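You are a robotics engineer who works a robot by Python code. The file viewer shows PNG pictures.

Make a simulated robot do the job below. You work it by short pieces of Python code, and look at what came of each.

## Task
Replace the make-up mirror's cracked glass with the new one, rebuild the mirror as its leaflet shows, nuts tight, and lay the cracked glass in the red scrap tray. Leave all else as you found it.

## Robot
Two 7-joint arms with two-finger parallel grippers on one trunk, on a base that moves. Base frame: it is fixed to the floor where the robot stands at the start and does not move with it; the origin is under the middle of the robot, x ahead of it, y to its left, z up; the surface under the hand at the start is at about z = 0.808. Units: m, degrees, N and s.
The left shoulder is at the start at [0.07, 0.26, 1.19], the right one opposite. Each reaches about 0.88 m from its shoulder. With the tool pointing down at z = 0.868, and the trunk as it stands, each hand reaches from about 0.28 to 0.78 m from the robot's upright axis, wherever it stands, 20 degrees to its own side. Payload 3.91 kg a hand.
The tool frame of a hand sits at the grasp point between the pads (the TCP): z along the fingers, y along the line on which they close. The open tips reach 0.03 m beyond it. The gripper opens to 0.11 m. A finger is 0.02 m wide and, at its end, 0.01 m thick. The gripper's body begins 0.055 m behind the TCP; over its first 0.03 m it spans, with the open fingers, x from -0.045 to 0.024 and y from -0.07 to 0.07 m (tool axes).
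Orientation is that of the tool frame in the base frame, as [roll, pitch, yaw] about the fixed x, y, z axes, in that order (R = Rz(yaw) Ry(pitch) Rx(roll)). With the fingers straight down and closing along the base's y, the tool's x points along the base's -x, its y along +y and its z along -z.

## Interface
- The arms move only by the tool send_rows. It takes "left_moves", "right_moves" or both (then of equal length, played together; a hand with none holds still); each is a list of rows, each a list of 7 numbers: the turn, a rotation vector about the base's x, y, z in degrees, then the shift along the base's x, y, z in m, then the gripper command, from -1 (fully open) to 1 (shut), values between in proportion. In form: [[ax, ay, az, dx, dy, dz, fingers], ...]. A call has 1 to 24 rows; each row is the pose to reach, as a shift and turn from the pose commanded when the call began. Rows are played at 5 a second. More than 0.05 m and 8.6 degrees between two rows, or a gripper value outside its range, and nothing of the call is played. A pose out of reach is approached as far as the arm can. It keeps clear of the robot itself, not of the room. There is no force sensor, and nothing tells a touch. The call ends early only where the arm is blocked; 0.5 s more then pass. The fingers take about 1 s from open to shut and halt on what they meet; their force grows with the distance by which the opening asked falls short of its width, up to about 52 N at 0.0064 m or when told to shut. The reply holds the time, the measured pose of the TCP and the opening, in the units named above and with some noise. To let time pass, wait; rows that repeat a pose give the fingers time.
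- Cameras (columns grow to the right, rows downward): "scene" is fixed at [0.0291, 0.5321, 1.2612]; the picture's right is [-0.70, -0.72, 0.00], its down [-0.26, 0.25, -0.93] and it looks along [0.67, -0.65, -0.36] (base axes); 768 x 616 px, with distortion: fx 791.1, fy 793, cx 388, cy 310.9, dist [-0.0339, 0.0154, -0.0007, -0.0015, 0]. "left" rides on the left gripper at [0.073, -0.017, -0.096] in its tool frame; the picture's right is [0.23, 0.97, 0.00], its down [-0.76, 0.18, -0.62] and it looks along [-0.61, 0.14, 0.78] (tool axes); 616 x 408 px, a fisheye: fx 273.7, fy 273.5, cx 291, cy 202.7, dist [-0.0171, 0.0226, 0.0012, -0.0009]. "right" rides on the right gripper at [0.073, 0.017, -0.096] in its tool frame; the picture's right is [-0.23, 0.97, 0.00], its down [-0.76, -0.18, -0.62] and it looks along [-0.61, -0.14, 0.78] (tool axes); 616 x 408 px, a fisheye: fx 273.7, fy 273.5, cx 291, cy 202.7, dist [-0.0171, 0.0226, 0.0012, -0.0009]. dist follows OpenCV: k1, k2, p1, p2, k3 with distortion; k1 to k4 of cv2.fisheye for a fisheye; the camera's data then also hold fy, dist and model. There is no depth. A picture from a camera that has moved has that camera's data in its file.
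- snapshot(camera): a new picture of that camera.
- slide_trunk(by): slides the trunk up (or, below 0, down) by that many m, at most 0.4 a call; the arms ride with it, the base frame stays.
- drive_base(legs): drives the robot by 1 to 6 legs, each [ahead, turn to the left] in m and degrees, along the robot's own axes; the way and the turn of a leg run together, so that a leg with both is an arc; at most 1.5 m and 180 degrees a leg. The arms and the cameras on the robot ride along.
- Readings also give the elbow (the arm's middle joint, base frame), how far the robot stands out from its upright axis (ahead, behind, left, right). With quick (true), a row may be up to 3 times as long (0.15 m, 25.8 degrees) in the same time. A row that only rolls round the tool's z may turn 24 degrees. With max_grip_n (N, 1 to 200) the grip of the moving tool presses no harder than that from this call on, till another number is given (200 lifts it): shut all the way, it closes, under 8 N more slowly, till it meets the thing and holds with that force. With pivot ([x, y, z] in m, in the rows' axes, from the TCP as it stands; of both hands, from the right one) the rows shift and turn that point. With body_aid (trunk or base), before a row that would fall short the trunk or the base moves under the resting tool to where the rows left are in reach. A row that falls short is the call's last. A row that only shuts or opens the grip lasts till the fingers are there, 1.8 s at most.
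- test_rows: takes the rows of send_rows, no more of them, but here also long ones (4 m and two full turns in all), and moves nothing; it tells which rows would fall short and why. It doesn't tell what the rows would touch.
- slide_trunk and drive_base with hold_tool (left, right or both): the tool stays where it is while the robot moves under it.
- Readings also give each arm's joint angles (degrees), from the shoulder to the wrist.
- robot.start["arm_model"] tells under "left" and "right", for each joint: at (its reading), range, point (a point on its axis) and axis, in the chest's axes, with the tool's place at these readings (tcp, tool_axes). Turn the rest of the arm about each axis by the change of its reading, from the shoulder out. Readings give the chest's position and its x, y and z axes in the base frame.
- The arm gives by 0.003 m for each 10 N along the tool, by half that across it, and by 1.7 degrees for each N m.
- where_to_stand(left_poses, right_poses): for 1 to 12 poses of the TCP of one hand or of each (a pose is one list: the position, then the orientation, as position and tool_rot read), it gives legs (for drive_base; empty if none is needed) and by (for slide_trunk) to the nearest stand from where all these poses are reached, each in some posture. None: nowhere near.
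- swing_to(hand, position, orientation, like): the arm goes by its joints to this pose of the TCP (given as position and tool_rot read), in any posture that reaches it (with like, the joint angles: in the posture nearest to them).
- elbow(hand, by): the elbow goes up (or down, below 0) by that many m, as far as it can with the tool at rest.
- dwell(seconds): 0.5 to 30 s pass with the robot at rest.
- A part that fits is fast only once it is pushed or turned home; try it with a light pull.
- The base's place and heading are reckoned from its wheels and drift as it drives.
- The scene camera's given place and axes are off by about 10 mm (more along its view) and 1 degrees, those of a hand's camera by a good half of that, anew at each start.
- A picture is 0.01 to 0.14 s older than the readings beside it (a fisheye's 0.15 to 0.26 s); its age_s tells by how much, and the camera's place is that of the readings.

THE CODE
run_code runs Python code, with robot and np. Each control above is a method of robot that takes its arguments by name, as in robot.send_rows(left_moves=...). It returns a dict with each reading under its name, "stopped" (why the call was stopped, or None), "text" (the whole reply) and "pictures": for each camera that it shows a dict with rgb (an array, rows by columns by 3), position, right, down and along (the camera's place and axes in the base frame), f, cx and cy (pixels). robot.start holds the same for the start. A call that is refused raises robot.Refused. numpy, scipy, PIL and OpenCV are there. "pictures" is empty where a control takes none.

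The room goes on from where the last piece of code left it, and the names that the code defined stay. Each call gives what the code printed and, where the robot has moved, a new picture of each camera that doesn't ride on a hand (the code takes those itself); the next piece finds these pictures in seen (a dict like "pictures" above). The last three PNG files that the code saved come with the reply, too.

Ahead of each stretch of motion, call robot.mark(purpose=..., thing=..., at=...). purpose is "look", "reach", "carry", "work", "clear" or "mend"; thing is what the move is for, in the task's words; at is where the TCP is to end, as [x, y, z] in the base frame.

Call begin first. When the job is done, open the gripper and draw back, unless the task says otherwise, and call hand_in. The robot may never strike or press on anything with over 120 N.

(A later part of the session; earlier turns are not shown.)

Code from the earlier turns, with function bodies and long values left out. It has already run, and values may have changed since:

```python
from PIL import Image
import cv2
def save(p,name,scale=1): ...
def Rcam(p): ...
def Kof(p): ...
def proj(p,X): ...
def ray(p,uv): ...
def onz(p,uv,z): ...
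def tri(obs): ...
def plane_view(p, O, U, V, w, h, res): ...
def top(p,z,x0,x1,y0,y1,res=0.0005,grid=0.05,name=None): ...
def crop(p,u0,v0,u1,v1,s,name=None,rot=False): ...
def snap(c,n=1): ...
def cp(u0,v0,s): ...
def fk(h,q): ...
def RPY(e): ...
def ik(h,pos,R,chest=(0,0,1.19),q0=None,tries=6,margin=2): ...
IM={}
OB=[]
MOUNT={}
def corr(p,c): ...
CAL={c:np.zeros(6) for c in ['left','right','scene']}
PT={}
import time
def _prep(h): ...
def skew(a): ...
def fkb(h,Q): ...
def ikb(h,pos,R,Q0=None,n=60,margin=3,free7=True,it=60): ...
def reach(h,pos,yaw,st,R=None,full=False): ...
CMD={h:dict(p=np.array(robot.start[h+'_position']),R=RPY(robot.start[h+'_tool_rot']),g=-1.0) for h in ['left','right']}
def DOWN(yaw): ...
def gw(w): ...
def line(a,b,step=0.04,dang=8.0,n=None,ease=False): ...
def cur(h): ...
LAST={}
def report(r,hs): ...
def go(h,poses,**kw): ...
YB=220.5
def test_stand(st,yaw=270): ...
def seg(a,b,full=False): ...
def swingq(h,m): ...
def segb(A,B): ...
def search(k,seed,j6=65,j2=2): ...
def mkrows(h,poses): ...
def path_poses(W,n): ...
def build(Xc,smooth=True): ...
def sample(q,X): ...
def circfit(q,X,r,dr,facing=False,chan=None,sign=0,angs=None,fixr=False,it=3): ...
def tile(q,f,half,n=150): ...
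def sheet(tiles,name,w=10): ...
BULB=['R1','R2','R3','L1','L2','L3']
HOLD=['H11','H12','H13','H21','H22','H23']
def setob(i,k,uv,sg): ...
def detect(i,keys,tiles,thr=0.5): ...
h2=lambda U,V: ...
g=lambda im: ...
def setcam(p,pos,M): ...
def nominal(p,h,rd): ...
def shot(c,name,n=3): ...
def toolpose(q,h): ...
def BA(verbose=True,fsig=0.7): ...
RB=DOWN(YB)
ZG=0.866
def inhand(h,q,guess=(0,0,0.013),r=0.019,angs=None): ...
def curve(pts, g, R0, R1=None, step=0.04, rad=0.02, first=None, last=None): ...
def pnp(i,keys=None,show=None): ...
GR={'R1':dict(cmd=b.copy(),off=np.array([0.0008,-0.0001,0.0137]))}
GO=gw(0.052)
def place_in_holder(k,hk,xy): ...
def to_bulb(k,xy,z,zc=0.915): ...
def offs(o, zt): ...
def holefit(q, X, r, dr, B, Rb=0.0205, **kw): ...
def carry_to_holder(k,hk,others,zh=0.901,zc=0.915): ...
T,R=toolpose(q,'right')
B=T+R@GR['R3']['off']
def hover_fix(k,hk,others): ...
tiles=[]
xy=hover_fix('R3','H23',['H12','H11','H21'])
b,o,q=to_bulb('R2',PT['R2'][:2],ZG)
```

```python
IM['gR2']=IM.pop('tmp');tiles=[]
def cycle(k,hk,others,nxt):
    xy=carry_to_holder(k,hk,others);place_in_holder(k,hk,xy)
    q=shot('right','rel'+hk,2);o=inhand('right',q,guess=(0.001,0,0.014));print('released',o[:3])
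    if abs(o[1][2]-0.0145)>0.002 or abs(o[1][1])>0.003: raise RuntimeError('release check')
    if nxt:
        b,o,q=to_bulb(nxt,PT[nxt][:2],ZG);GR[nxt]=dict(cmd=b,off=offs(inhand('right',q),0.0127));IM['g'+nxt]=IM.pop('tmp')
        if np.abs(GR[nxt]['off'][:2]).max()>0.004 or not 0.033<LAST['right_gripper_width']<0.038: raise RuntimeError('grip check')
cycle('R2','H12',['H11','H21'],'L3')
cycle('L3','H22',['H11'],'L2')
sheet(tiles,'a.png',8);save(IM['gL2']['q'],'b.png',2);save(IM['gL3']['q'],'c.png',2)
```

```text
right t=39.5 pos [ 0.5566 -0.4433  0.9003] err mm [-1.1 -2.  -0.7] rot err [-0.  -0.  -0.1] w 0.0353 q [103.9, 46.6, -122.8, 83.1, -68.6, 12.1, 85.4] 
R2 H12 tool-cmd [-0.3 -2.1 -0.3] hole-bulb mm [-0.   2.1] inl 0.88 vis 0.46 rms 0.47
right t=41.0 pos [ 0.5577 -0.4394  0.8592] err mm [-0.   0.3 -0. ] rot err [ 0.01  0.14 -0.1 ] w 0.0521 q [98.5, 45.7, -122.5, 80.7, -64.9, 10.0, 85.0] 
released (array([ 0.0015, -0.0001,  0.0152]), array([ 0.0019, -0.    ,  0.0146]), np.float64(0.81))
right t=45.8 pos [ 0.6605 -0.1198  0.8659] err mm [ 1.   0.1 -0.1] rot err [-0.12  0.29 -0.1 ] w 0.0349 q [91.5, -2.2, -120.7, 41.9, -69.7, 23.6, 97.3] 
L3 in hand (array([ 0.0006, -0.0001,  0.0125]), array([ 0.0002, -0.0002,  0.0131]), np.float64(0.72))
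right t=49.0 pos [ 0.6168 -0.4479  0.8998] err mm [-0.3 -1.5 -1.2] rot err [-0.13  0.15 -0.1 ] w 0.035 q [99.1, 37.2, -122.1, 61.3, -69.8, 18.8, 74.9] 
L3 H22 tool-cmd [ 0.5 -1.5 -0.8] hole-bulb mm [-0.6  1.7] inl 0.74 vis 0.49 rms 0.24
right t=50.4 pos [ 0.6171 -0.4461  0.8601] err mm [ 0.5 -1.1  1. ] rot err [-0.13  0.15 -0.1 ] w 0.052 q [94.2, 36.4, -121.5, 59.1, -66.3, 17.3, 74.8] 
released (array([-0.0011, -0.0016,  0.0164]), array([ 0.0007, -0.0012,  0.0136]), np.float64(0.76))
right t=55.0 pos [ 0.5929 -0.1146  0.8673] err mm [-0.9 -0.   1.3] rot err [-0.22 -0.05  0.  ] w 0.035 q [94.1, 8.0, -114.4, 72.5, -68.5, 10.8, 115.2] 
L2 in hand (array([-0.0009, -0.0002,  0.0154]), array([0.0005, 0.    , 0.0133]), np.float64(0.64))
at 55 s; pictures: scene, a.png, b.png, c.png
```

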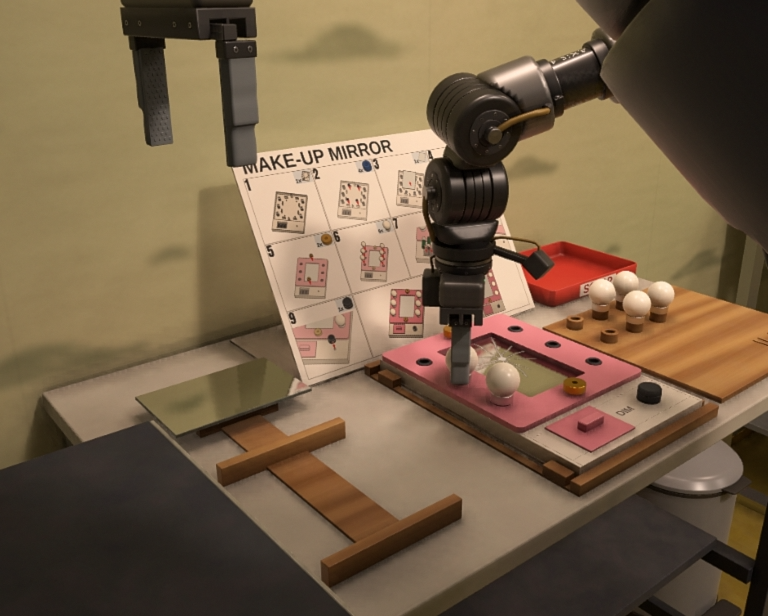

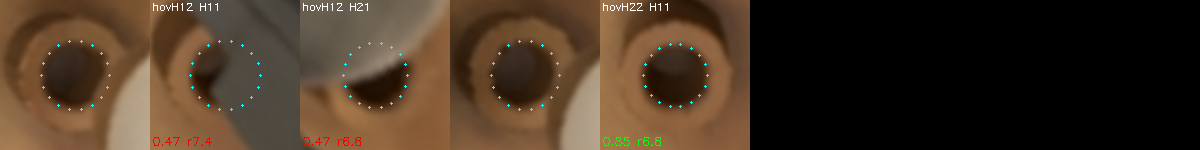

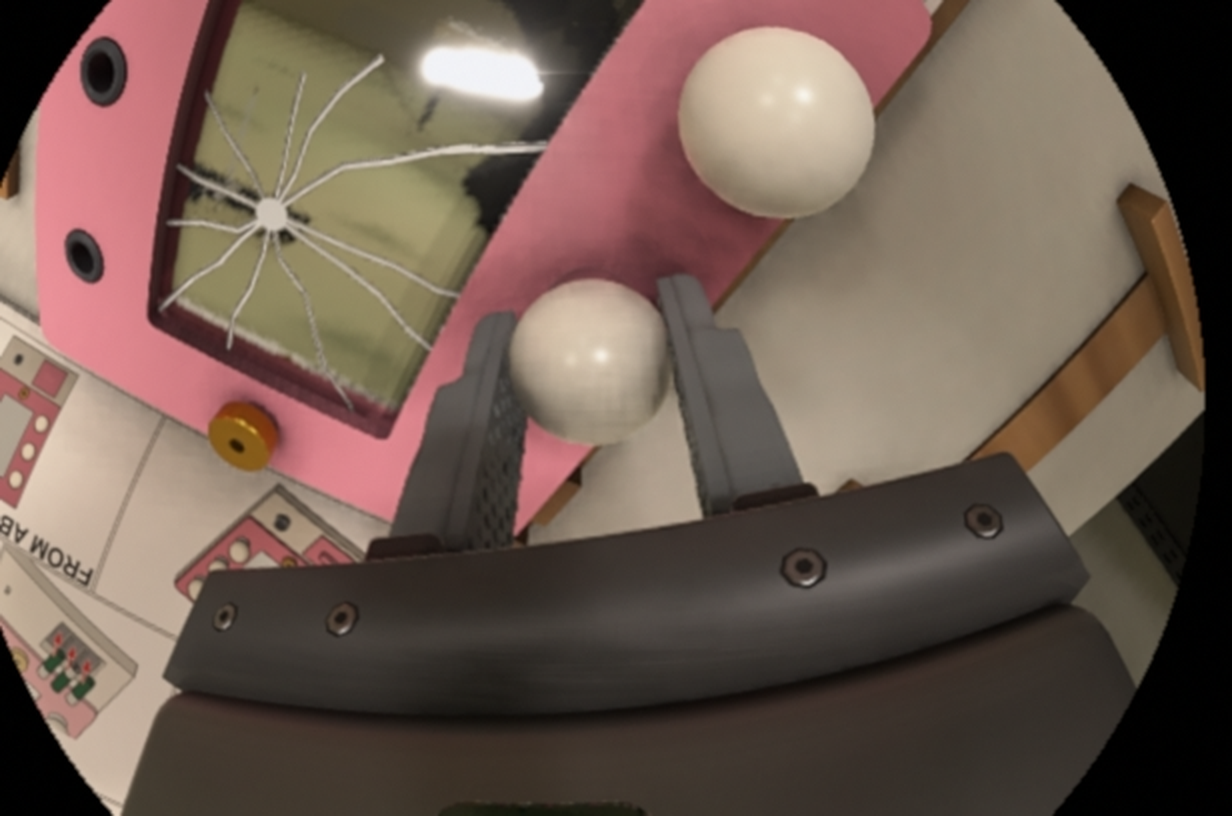

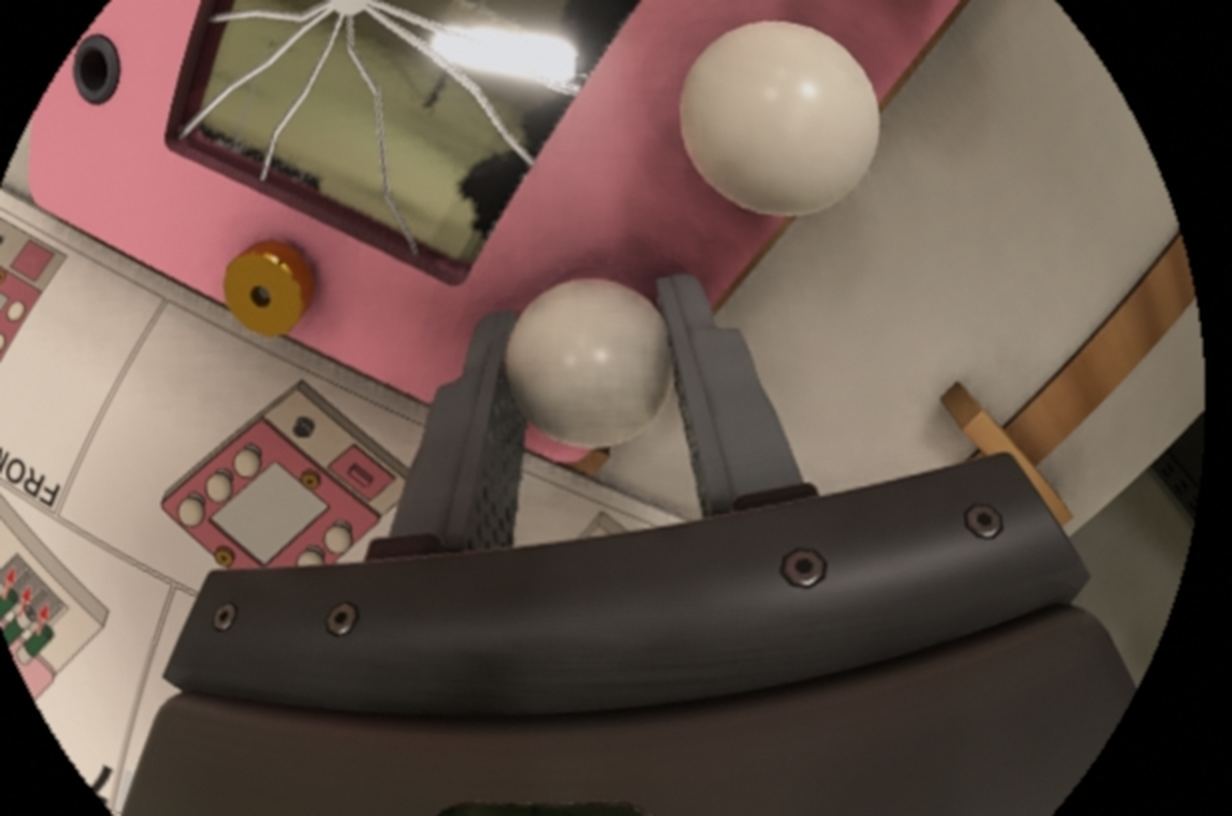

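```python
def offs(o,zt):
    m=o[4];d=o[1]-m['position'];z=0.85*zt+0.15*o[0][2]
    return m['position']+d*(z-m['position'][2])/d[2]
GR['L2']['off']=offs(inhand('right',IM['gL2']['q']),0.0127)
tiles=[]
cycle('L2','H21',[],'L1')
cycle('L1','H11',[],None)
sheet(tiles,'a.png',8);save(IM['gL1']['q'],'b.png',2);save(IM['hovH11']['q'],'c.png',2)
```

```text
right t=58.0 pos [ 0.621  -0.3885  0.8998] err mm [-0.9  0.1 -1.2] rot err [-0.28  0.02  0.  ] w 0.035 q [100.6, 32.7, -124.3, 67.1, -66.8, 18.9, 85.1] 
L2 H21 tool-cmd [ 0.3 -0.3 -0.7] hole-bulb mm [-0.8  0. ] inl 0.78 vis 0.50 rms 0.62
right t=59.6 pos [ 0.6217 -0.3881  0.8599] err mm [0.4 0.5 0.2] rot err [ 0.21 -0.09  0.  ] w 0.0517 q [95.7, 32.3, -123.8, 64.7, -63.4, 17.1, 84.6] 
released (array([ 0.0003, -0.    ,  0.0165]), array([0.0016, 0.0002, 0.0144]), np.float64(0.75))
right t=63.9 pos [ 0.5276 -0.1088  0.8679] err mm [-0.4  0.4  1.9] rot err [ 0.14 -0.01  0.1 ] w 0.0351 q [96.8, 12.0, -115.1, 92.6, -65.9, 5.6, 129.8] 
L1 in hand (array([-0.001 , -0.0002,  0.0149]), array([0.0001, 0.    , 0.0131]), np.float64(0.65))
right t=66.9 pos [ 0.5624 -0.384   0.9009] err mm [ 0.6  0.  -0.1] rot err [ 0.14 -0.01  0.1 ] w 0.0351 q [105.2, 40.8, -126.0, 87.7, -64.4, 12.5, 95.6] 
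L1 H11 tool-cmd [ 0.6 -0.5 -0. ] hole-bulb mm [-0.7  0.5] inl 0.87 vis 0.54 rms 0.28
right t=68.4 pos [ 0.5615 -0.3854  0.8602] err mm [ 0.3 -1.8  0.5] rot err [0.15 0.13 0.1 ] w 0.0519 q [100.0, 40.2, -125.8, 85.4, -61.2, 10.0, 94.8] 
released (array([-0.001 , -0.0004,  0.0163]), array([ 0.0006, -0.0001,  0.0137]), np.float64(0.82))
at 68 s; pictures: scene, a.png, b.png, c.png
```

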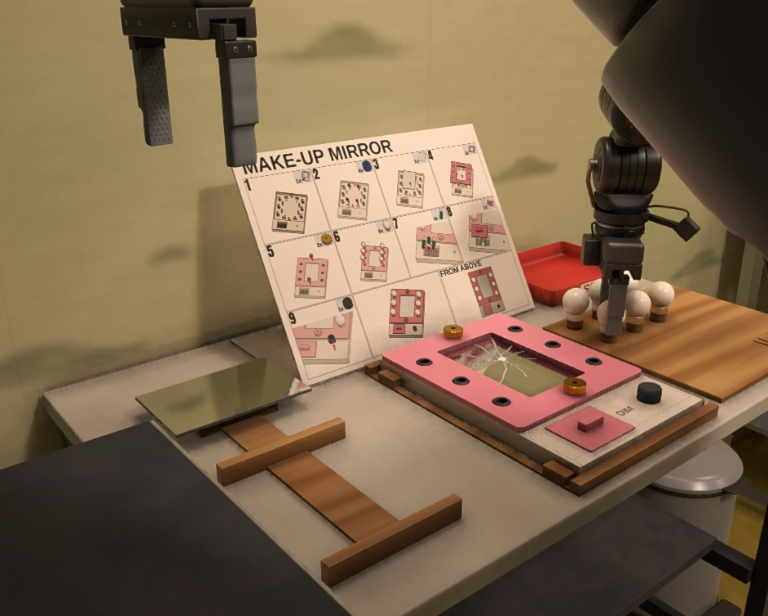

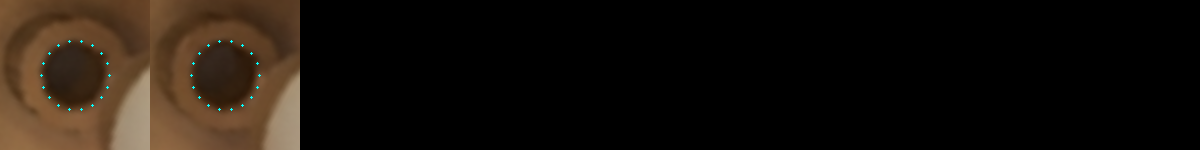

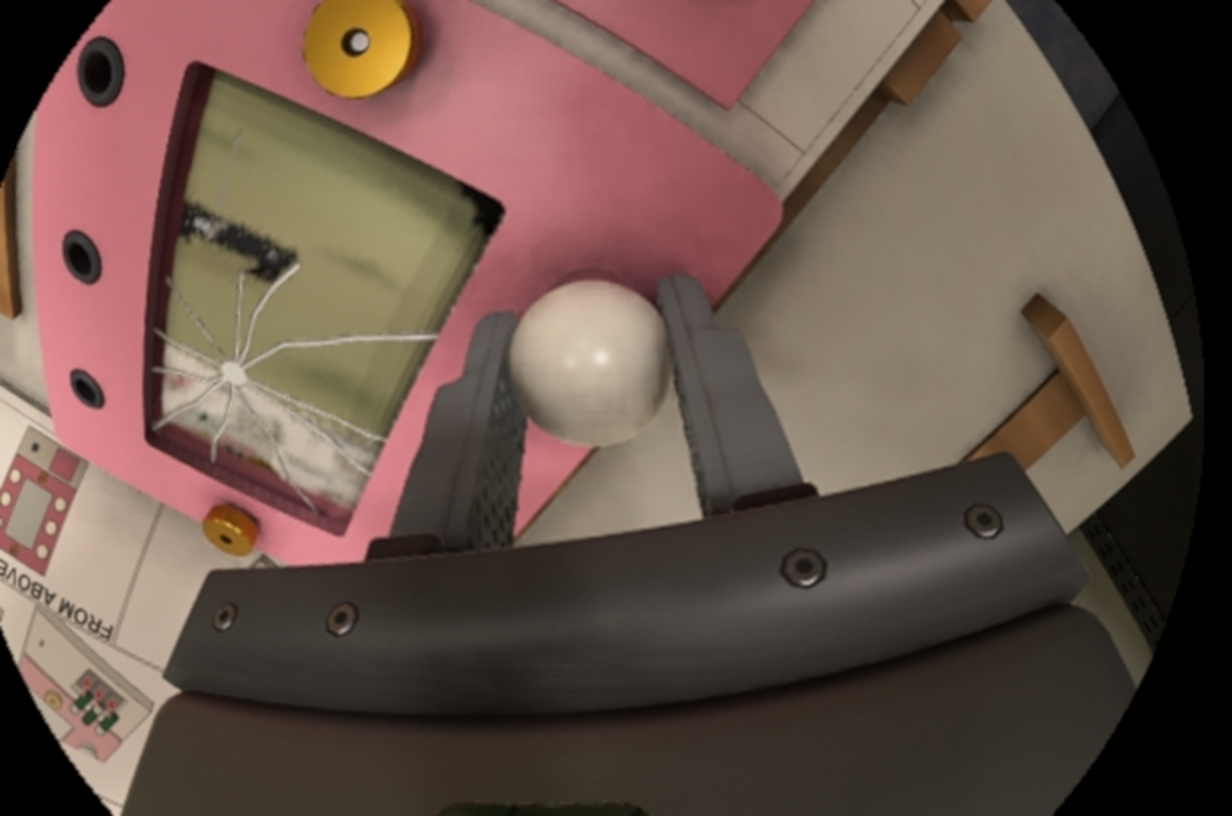

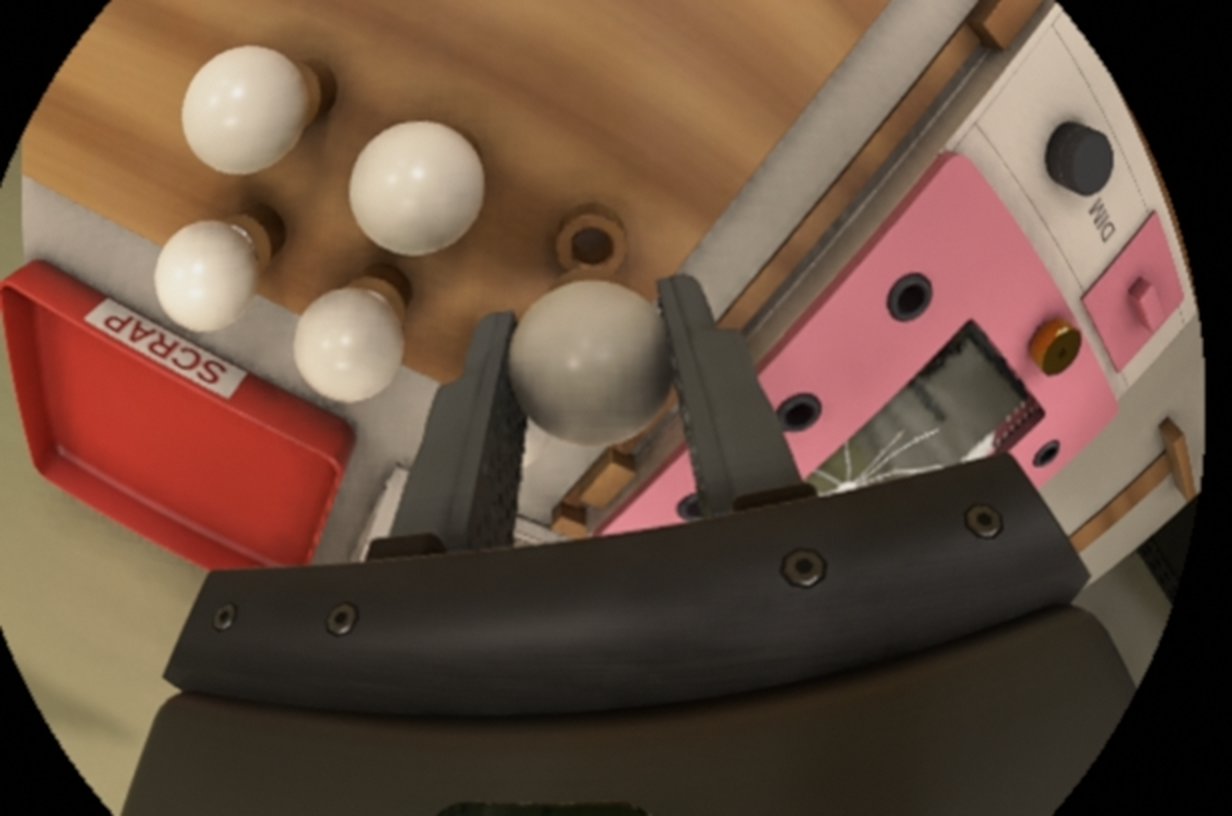

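```python
for k in BULB: PT['S'+k]=np.r_[PT[k][:2],0.8255]
SOCK=['S'+k for k in BULB]
shot('scene','scene2',5)
tiles=[]
def det2(i,keys):
    q=IM[i]['q'];out={}
    for k in keys:
        if k in SOCK: f=circfit(q,PT[k],0.0103,0.003,chan=[1,0,0],sign=1);h=0.018
        elif k.startswith('nut'): f=circfit(q,PT[k],0.003,0.0022,chan=[1,1,-1],sign=1);h=0.018
        elif k=='crack': f=circfit(q,PT[k],0.0045,0.003,chan=[0,0,1],sign=-1);h=0.012
        elif k in BULB: f=circfit(q,PT[k],0.019,0.004,facing=True);h=0.03
        elif k in HOLD: f=circfit(q,PT[k],0.007,0.003,chan=[1,1,1],sign=1);h=0.016
        t=tile(q,f,h);cv2.putText(t,f"{i} {k}",(2,10),0,0.35,(255,255,255),1);cv2.putText(t,"%.2f r%.1f"%(f['inl'],f['rs']*1000),(2,145),0,0.4,(0,255,0),1);tiles.append(t);out[k]=f
    return out
D2={}
for i,ks in {'gR2':['SR1','nutN','L1','H11','H12','H21','H22'],'gL3':['SR3','nutF','L2'],'gL2':['SR2','SR3','nutF','L1','crack'],'gL1':['SR1','SR2','SR3','nutN','nutF','crack'],'hovH11':['SR1','SR2','SL1','nutN'],'right2':['nutN','crack'],'right4':['crack'],'scene2':SOCK}.items():
    D2[i]=det2(i,ks)
sheet(tiles,'a.png',9)
```

```text
at 68 s; pictures: a.png
```

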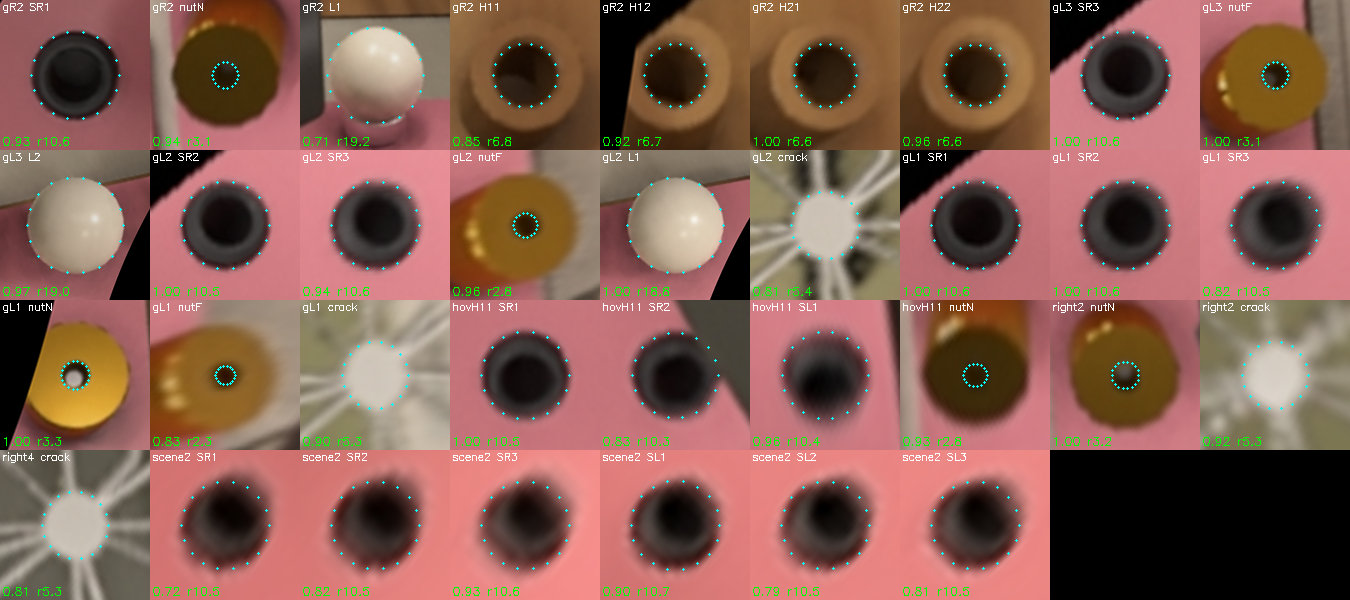

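```python
OB[:]=[(i,k,uv,1.2 if k.startswith('nut') and sg>=0.5 else sg) for i,k,uv,sg in OB]
for i,dd in D2.items():
    for k,f in dd.items(): setob('scene0' if i=='scene2' else i,k,f['uv'],0.3 if f['inl']>0.85 else 0.5)
for i,dd in {'gR2':dict(wRN=(867,144),wLN=(1027,329),wRF=(551,511),lfR=(178,406),brd=(303,356)),'gL3':dict(wRF=(165,144),wLF=(462,286)),'gL2':dict(wRF=(148,318),wLF=(388,440)),'gL1':dict(wRN=(190,60),wLN=(506,206),wRF=(145,440),wLF=(346,537)),'hovH11':dict(wRN=(971,319),wLN=(1045,413))}.items():
    for k,uv in dd.items(): setob(i,k,h2(*uv),1.0)
t=time.time();BA(verbose=BULB+SOCK+HOLD+['nutN','nutF','crack','wRN','wLN','wRF','wLF']);print(time.time()-t)
C=np.mean([PT[k] for k in BULB],0);ax=PT['R3']+PT['L3']-PT['R1']-PT['L1'];print(C,np.degrees(np.arctan2(ax[1],ax[0])),(PT['nutN']+PT['nutF'])/2,np.linalg.norm(PT['nutN']-PT['nutF']))
```

```text
rms 0.59
left [-4.8 -4.9  1.1] [0.22 0.58 0.06] sd [0.4 0.4 0.5] [0.12 0.11 0.1 ]
right [-1.3  0.9  8.4] [-0.35  0.31 -0.06] sd [0.3 0.3 0.4] [0.11 0.08 0.07]
scene [ 2.4  0.1 22.3] [0.78 1.1  0.07] sd [1.6 2.1 1.8] [0.13 0.1  0.12]
nutN [ 0.4854 -0.1875  0.8375] [0.3 0.4 0.5] 9 maxerr 1.6
nutF [ 0.6882 -0.2043  0.8376] [0.8 0.5 0.9] 7 maxerr 0.6
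crack [ 0.6093 -0.2109  0.8175] [0.4 0.3 0.5] 9 maxerr 1.3
wRN [ 0.5042 -0.2378  0.8259] [0.4 0.4 0.6] 7 maxerr 0.7
wLN [ 0.5117 -0.141   0.8258] [0.4 0.5 0.6] 7 maxerr 1.1
wRF [ 0.6612 -0.2513  0.825 ] [0.6 0.5 0.7] 8 maxerr 0.9
wLF [ 0.6687 -0.1529  0.8261] [0.7 0.5 0.8] 6 maxerr 1.6
H12 [ 0.5566 -0.4414  0.8182] [0.4 0.4 0.6] 7 maxerr 0.6
H13 [ 0.552  -0.4992  0.818 ] [0.5 0.4 0.8] 5 maxerr 0.3
H21 [ 0.621  -0.3886  0.8182] [0.4 0.4 0.7] 8 maxerr 0.7
H22 [ 0.6164 -0.4464  0.818 ] [0.5 0.4 0.7] 6 maxerr 0.3
H23 [ 0.6119 -0.5041  0.8179] [0.6 0.4 0.8] 5 maxerr 0.3
R1 [ 0.5147 -0.2718  0.8534] [0.3 0.3 0.5] 5 maxerr 0.4
L1 [ 0.5279 -0.1092  0.8536] [0.3 0.3 0.5] 7 maxerr 0.5
L2 [ 0.5937 -0.1145  0.8533] [0.4 0.4 0.5] 6 maxerr 0.1
L3 [ 0.6599 -0.12    0.8532] [0.5 0.4 0.6] 6 maxerr 2.6
H11 [ 0.5613 -0.3838  0.8183] [0.4 0.3 0.6] 8 maxerr 0.5
R2 [ 0.5802 -0.2775  0.8532] [0.4 0.3 0.5] 4 maxerr 0.3
R3 [ 0.6462 -0.2828  0.8531] [0.5 0.4 0.6] 3 maxerr 0.2
SR1 [ 0.5147 -0.2722  0.8257] [0.3 0.3 0.5] 4 maxerr 0.1
SR3 [ 0.646  -0.2828  0.8258] [0.6 0.7 0.8] 4 maxerr 0.3
SR2 [ 0.5804 -0.2775  0.8256] [0.4 0.4 0.5] 4 maxerr 0.1
SL1 [ 0.528  -0.1092  0.826 ] [0.5 0.6 0.6] 2 maxerr 0.1
right [[0.1, -0.2], [-0.8, -0.3], [-0.5, -0.2], [-0.2, 0.0], [0.8, -0.2], [0.5, 0.3], [-0.5, 1.0]]
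left [[0.2, 0.7], [-0.0, -0.8], [-0.4, 0.5], [0.4, -1.2]]
gL3 tool [ 0.6599 -0.1193  0.8655] minus reading [-0.6  0.5 -0.4] [ 0.05 -0.01  0.14]
hovH22 tool [ 0.6174 -0.4475  0.9002] minus reading [0.6 0.4 0.4] [ 0.01 -0.1   0.09]
gL2 tool [ 0.5931 -0.1145  0.8676] minus reading [0.2 0.1 0.3] [0.01 0.05 0.03]
hovH21 tool [ 0.6219 -0.3885  0.9002] minus reading [ 0.9 -0.   0.4] [ 0.02 -0.03 -0.01]
gL1 tool [ 0.5274 -0.1092  0.8676] minus reading [-0.2 -0.4 -0.3] [ 0.01  0.04 -0.01]
hovH11 tool [ 0.562  -0.3843  0.9012] minus reading [-0.4 -0.3  0.3] [ 0.01  0.04 -0.01]
4.925583362579346
[ 0.58711032 -0.19595219  0.85329484] -4.717727272957191 [ 0.58680608 -0.19589306  0.83755873] 0.20355317413635682
at 68 s; pictures: none, as the robot has not moved
```

```python
YAW={'right':YB}
GN=gw(0.040);ZN=0.8582
def roll(p0,p1,y0,y1,g,step=22.):
    n=int(np.ceil(abs(y1-y0)/step-1e-9));return [(np.array(p0)+(np.array(p1)-p0)*i/n,DOWN(y0+(y1-y0)*i/n),g) for i in range(1,n+1)]
nb=np.r_[PT['nutN'][:2],ZN];p0=CMD['right']['p'];Y0=198
path=curve([p0,np.r_[p0[:2],0.915],np.r_[nb[:2],0.905],nb+[0,0,0.006]],GO,RB,rad=0.014)
n=len(path);path=[(p,DOWN(YB+(Y0-YB)*np.clip((i-1)/(n-4),0,1)),GO+(GN-GO)*np.clip((i-1)/(n-4),0,1)) for i,(p,R,g) in enumerate(path)]+[(nb,DOWN(Y0),GN)]
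print(len(path),robot.test_rows(right_moves=mkrows('right',path[::2]+[path[-1]]+roll(nb,nb,Y0,Y0+315,GN,45)))['text'])
robot.mark(purpose='reach',thing='nut',at=nb.tolist())
r=go('right',path);YAW['right']=Y0;print([l for l in r['text'].split('\n') if 'allow' in l])
q=shot('right','nN0',3);tiles=[];f=det2('nN0',['nutN'])['nutN'];T,R=toolpose(q,'right');print('nut - tool',(f['X']-T).round(4),'in tool',(R.T@(f['X']-T)).round(4))
save(q,'a.png',2);sheet(tiles,'b.png',2)
```

```text
10 every row is in reach
right t=71.0 pos [ 0.4848 -0.1857  0.8575] err mm [-0.6  1.8 -0.7] rot err [ 0.16 -0.16 -0.2 ] w 0.04 q [96.5, 24.8, -115.7, 107.3, -66.2, -1.1, 153.1] 
["right joints allow a turn about the tool's z of: [20.0, -330.0]"]
nut - tool [-0.0009 -0.0012 -0.0201] in tool [ 0.0013 -0.0009  0.0201]
at 71 s; pictures: scene, a.png, b.png
```

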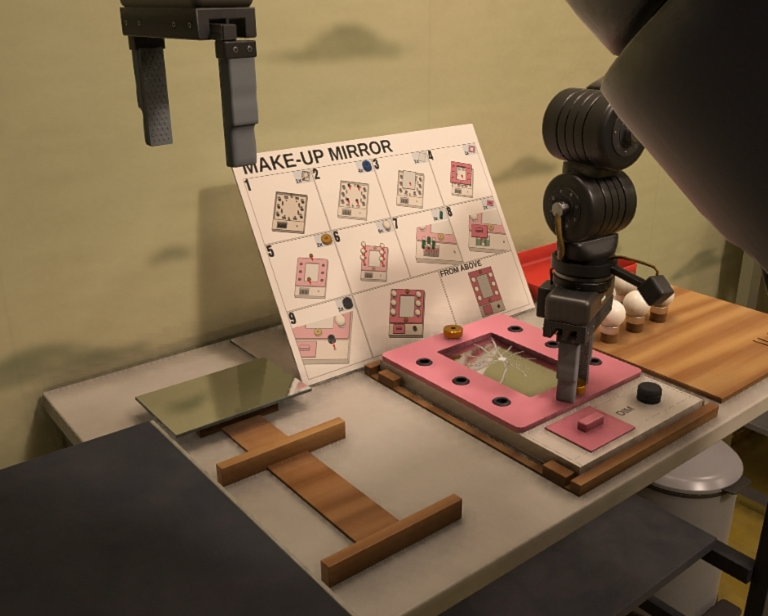

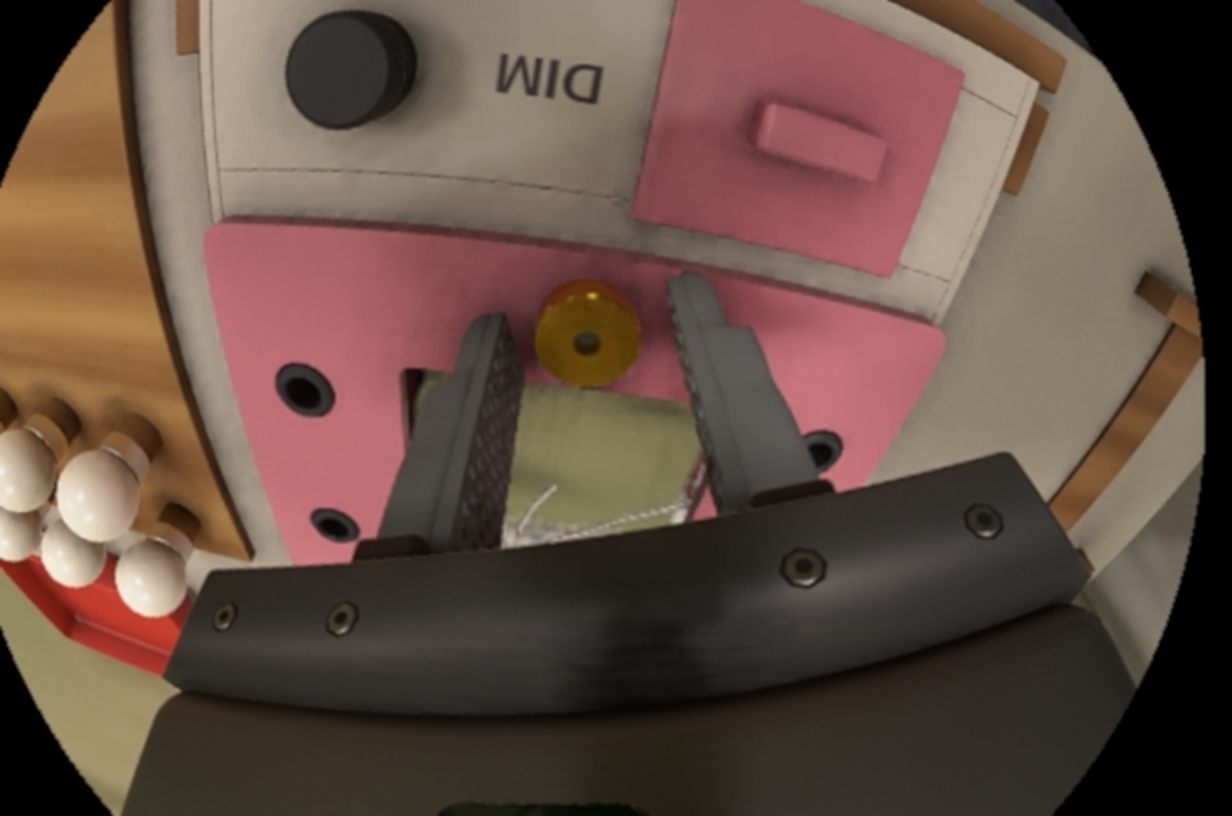

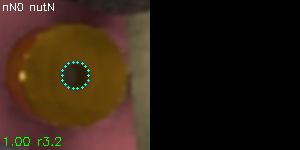

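```python
nb=nb+[-0.0005,-0.001,0]
robot.mark(purpose='work',thing='nut',at=nb.tolist())
r=go('right',[(nb,DOWN(Y0),GN),(nb,DOWN(Y0),1.0)],max_grip_n=200)
qa=shot('right','nN1',3);sa=snap('scene',3)
try: r=go('right',roll(nb,nb+[0,0,0.0006],Y0,Y0+176,1.0))
except robot.Refused as e: print(e); r=go('right',roll(nb,nb,Y0,Y0+176,1.0))
YAW['right']=Y0+176
qb=shot('right','nN2',3);sb=snap('scene',3)
Image.fromarray(np.hstack([crop(sa,540,340,620,420,9),crop(sb,540,340,620,420,9)])).save('a.png')
Image.fromarray(np.hstack([crop(qa,235,110,355,230,6),crop(qb,235,110,355,230,6)])).save('b.png');save(qb,'c.png',2)
```

```text
right t=71.9 pos [ 0.4861 -0.1887  0.8583] err mm [ 1.2 -0.2  0.1] rot err [ 0.03 -0.1  -0.2 ] w 0.0242 q [96.5, 24.9, -115.8, 107.5, -66.3, -1.1, 153.2] 
right t=74.0 pos [ 0.4823 -0.189   0.8595] err mm [-2.6 -0.5  0.7] rot err [-0.12  0.48  0.3 ] w 0.0242 q [102.3, 21.6, -126.5, 108.2, -56.4, 2.0, -21.0]
at 74 s; pictures: scene, a.png, b.png, c.png
```

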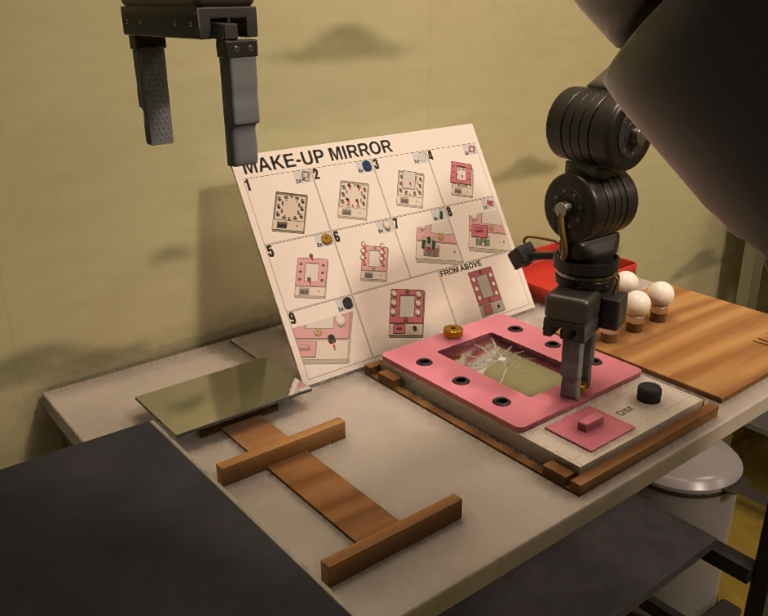

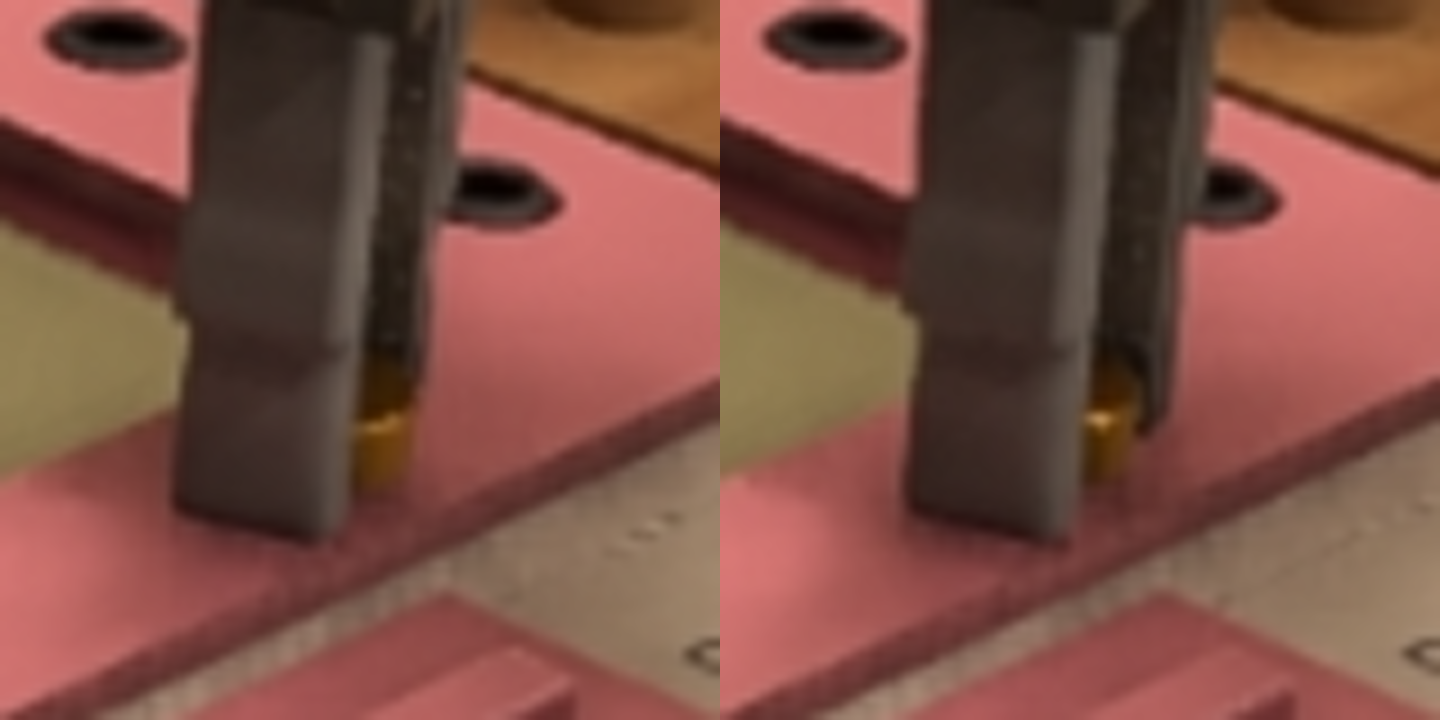

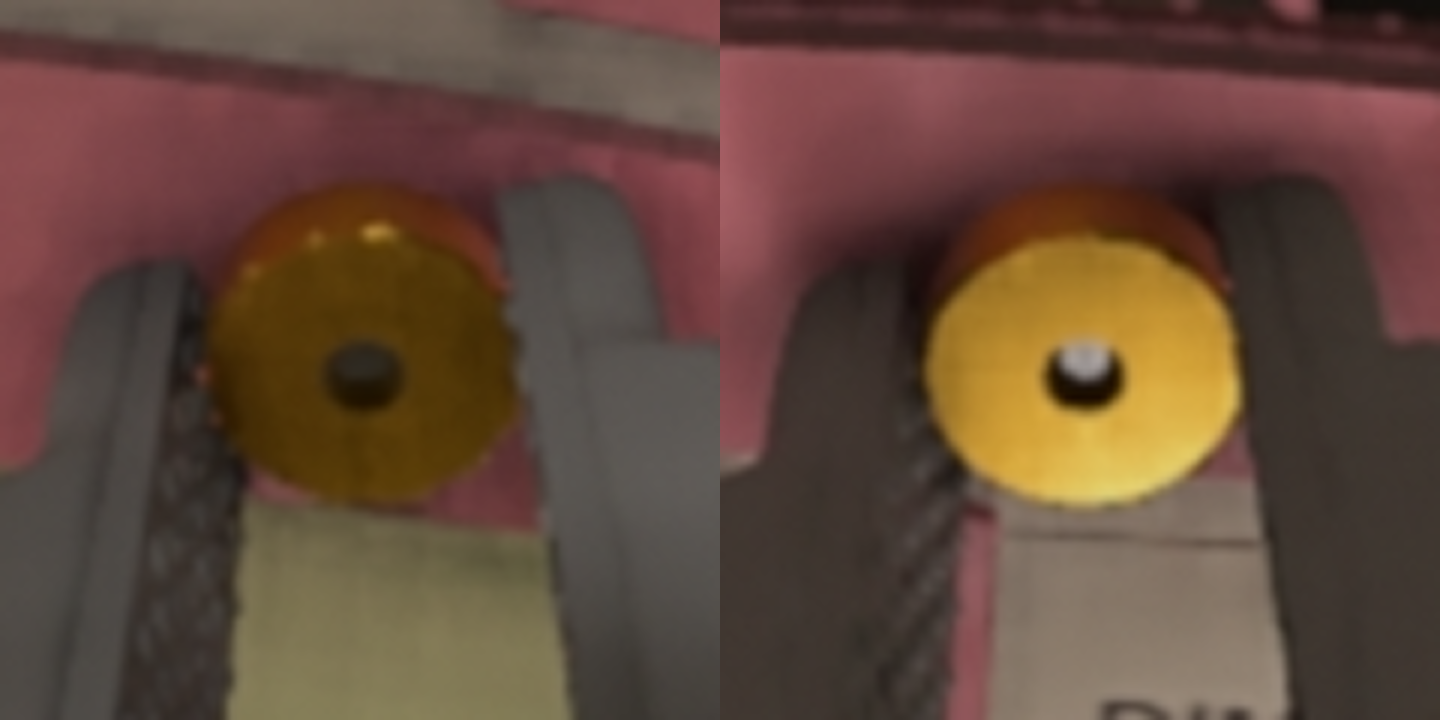

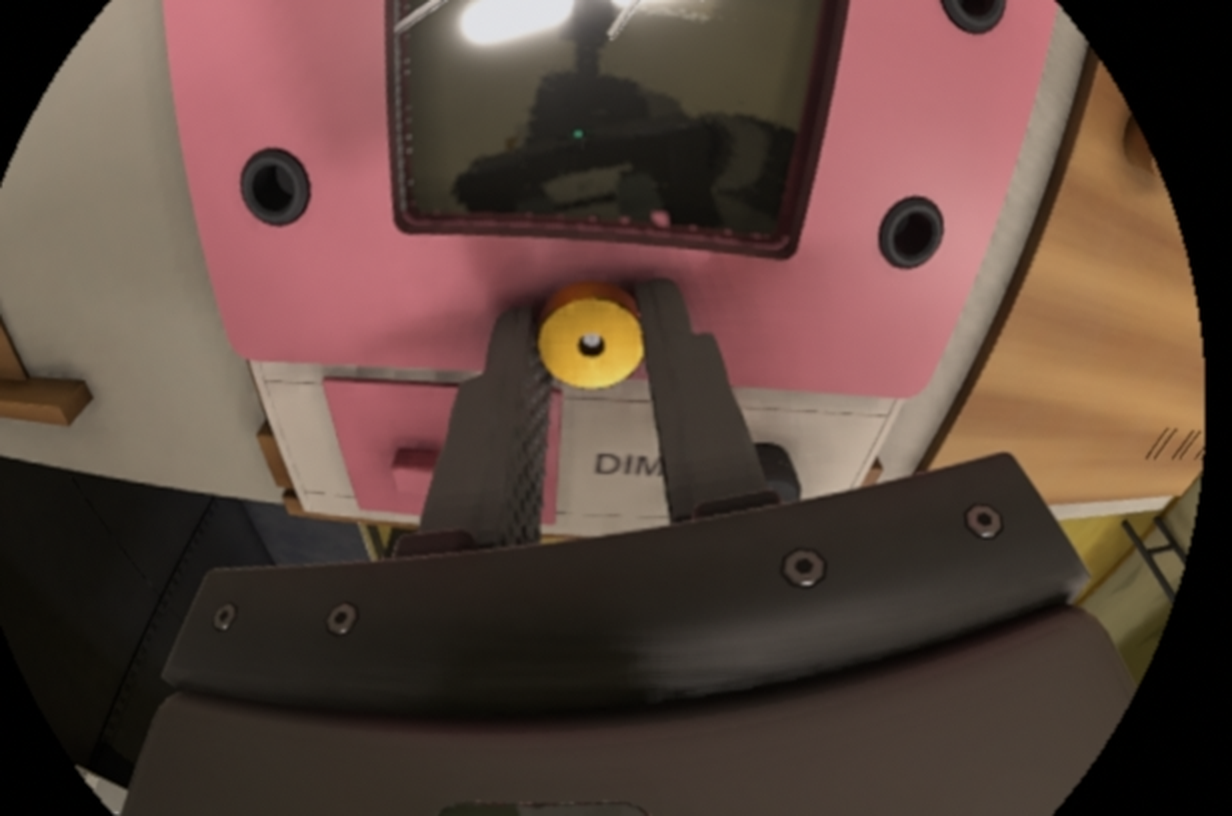

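```python
tiles=[]
for i,ks in {'nN0':['SR1','SR2','nutN'],'nN1':['SR1','SR2','nutN'],'nN2':['SR1','SL1']}.items():
    for k,f in det2(i,ks).items(): setob(i,k,f['uv'],0.3)
for k,uv in dict(wLN=(396,232),wRN=(795,260)).items(): setob('nN2',k,h2(*uv),1.0)
BA(verbose=['SR1','SL1','nutN','nutF'])
def nut_in_hand(q,z,x0=(0.001,0)):
    m=corr(MOUNT['right'],CAL['right']);m['rgb']=q['rgb']
    f=circfit(m,[x0[0],x0[1],z],0.0032,0.0025,chan=[1,1,-1],sign=1)
    g=circfit(m,f['X'],0.0128,0.0015,angs=np.arange(100,260,4),fixr=True)
    tiles.append(tile(m,f,0.016,300));return f['X'].round(4),round(f['r']*1000,2),round(f['inl'],2),g['X'].round(4)
tiles=[]
for i in ['nN1','nN2']:
    T,R=toolpose(IM[i]['q'],'right');print(i,T.round(4),nut_in_hand(IM[i]['q'],0.0208),(R.T@(PT['nutN']-T)).round(4))
sheet(tiles,'a.png',2)
Image.fromarray(np.hstack([crop(IM[i]['q'],280,157,310,187,24) for i in ['nN1','nN2']])).save('b.png')
```

```text
rms 0.65
left [-4.8 -4.9  1. ] [0.21 0.6  0.09] sd [0.4 0.4 0.5] [0.12 0.11 0.1 ]
right [-1.3  0.7  7.9] [-0.29  0.29 -0.06] sd [0.3 0.3 0.4] [0.1  0.08 0.07]
scene [ 3.2 -0.9 21.8] [0.84 1.13 0.14] sd [1.6 2.1 1.8] [0.13 0.1  0.12]
nutN [ 0.4851 -0.1877  0.8379] [0.3 0.3 0.5] 11 maxerr 1.6
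nutF [ 0.6879 -0.2045  0.8378] [0.8 0.5 0.9] 7 maxerr 0.6
SR1 [ 0.5145 -0.2723  0.8256] [0.3 0.3 0.5] 7 maxerr 0.5
SL1 [ 0.5268 -0.1092  0.8267] [0.4 0.5 0.5] 3 maxerr 0.5
right [[0.5, -0.1], [-0.5, -0.2], [-0.8, 0.1], [-0.5, 0.2], [1.1, -0.0], [0.7, 0.4], [-0.6, 1.3]]
left [[0.4, 0.7], [0.1, -0.9], [-0.5, 0.5], [0.4, -1.2]]
hovH21 tool [ 0.6219 -0.3885  0.9002] minus reading [ 0.9 -0.   0.4] [ 0.02 -0.03 -0.01]
gL1 tool [ 0.5273 -0.1093  0.8675] minus reading [-0.3 -0.5 -0.4] [0.04 0.03 0.01]
hovH11 tool [ 0.562  -0.3843  0.9011] minus reading [-0.4 -0.3  0.2] [0.02 0.05 0.05]
nN0 tool [ 0.4858 -0.1865  0.8584] minus reading [ 1.  -0.8  0.9] [-0.07  0.03  0.03]
nN1 tool [ 0.4855 -0.1875  0.8585] minus reading [-0.6  1.2  0.2] [-0.    0.08  0.06]
nN2 tool [ 0.4838 -0.1881  0.8589] minus reading [ 1.5  0.9 -0.6] [-0.02 -0.1  -0.23]
nN1 [ 0.4855 -0.1875  0.8585] (array([ 0.0003, -0.0002,  0.0208]), np.float64(3.2), np.float64(1.0), array([ 0.0009, -0.0001,  0.0208])) [ 0.0005 -0.0001  0.0206]
nN2 [ 0.4838 -0.1881  0.8589] (array([ 0.0004, -0.0001,  0.0208]), np.float64(3.11), np.float64(0.96), array([ 0.0005, -0.0001,  0.0208])) [ 0.0015 -0.0001  0.021 ]
at 74 s; pictures: a.png, b.png
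```

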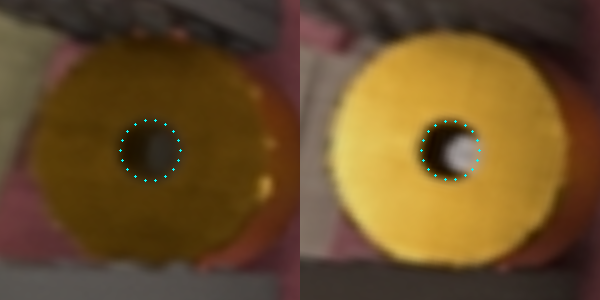

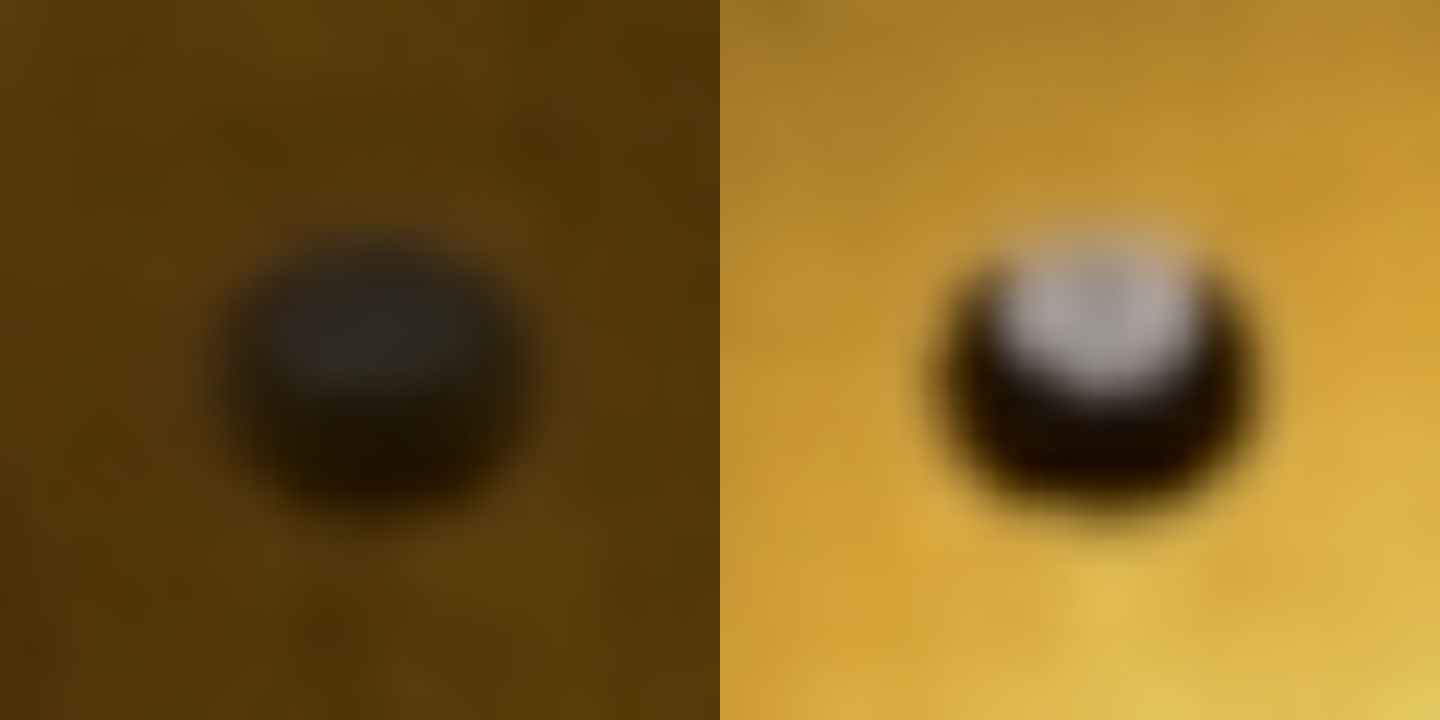

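```python
p0=CMD['right']['p'].copy();Y1=Y0+176+139
r=go('right',roll(p0,p0+[0.0003,0.0003,0.0009],Y0+176,Y1,1.0));YAW['right']=Y1
qc=shot('right','nN3',5);sc=snap('scene',3)
def facets(q,z=0.0208):
    m=corr(MOUNT['right'],CAL['right']);m['rgb']=q['rgb']
    f=circfit(m,[0.0005,0,z],0.0032,0.0025,chan=[1,1,-1],sign=1)
    a=np.radians(np.arange(-180,180,1.));rr=np.linspace(0.010,0.0155,56)
    c=sample(m,f['X']+np.stack([np.cos(a),np.sin(a),0*a],1)[None]*rr[:,None,None])
    return cv2.resize(np.clip(c,0,255).astype(np.uint8),None,fx=4,fy=4,interpolation=cv2.INTER_CUBIC)
Image.fromarray(np.vstack([facets(IM[i]['q']) for i in ['nN1','nN2','nN3']])).save('a.png')
Image.fromarray(np.hstack([crop(IM[i]['q'],260,135,330,200,7) for i in ['nN1','nN2','nN3']])).save('b.png')
Image.fromarray(np.hstack([crop(sa,540,340,620,420,9),crop(sc,540,340,620,420,9)])).save('c.png')
```

```text
right t=76.0 pos [ 0.4856 -0.189   0.8599] err mm [ 0.4 -0.8  0.2] rot err [-0.04  0.13  0.1 ] w 0.0241 q [104.0, 20.6, -129.0, 108.4, -54.0, 2.7, -159.1]
at 76 s; pictures: scene, a.png, b.png, c.png
```

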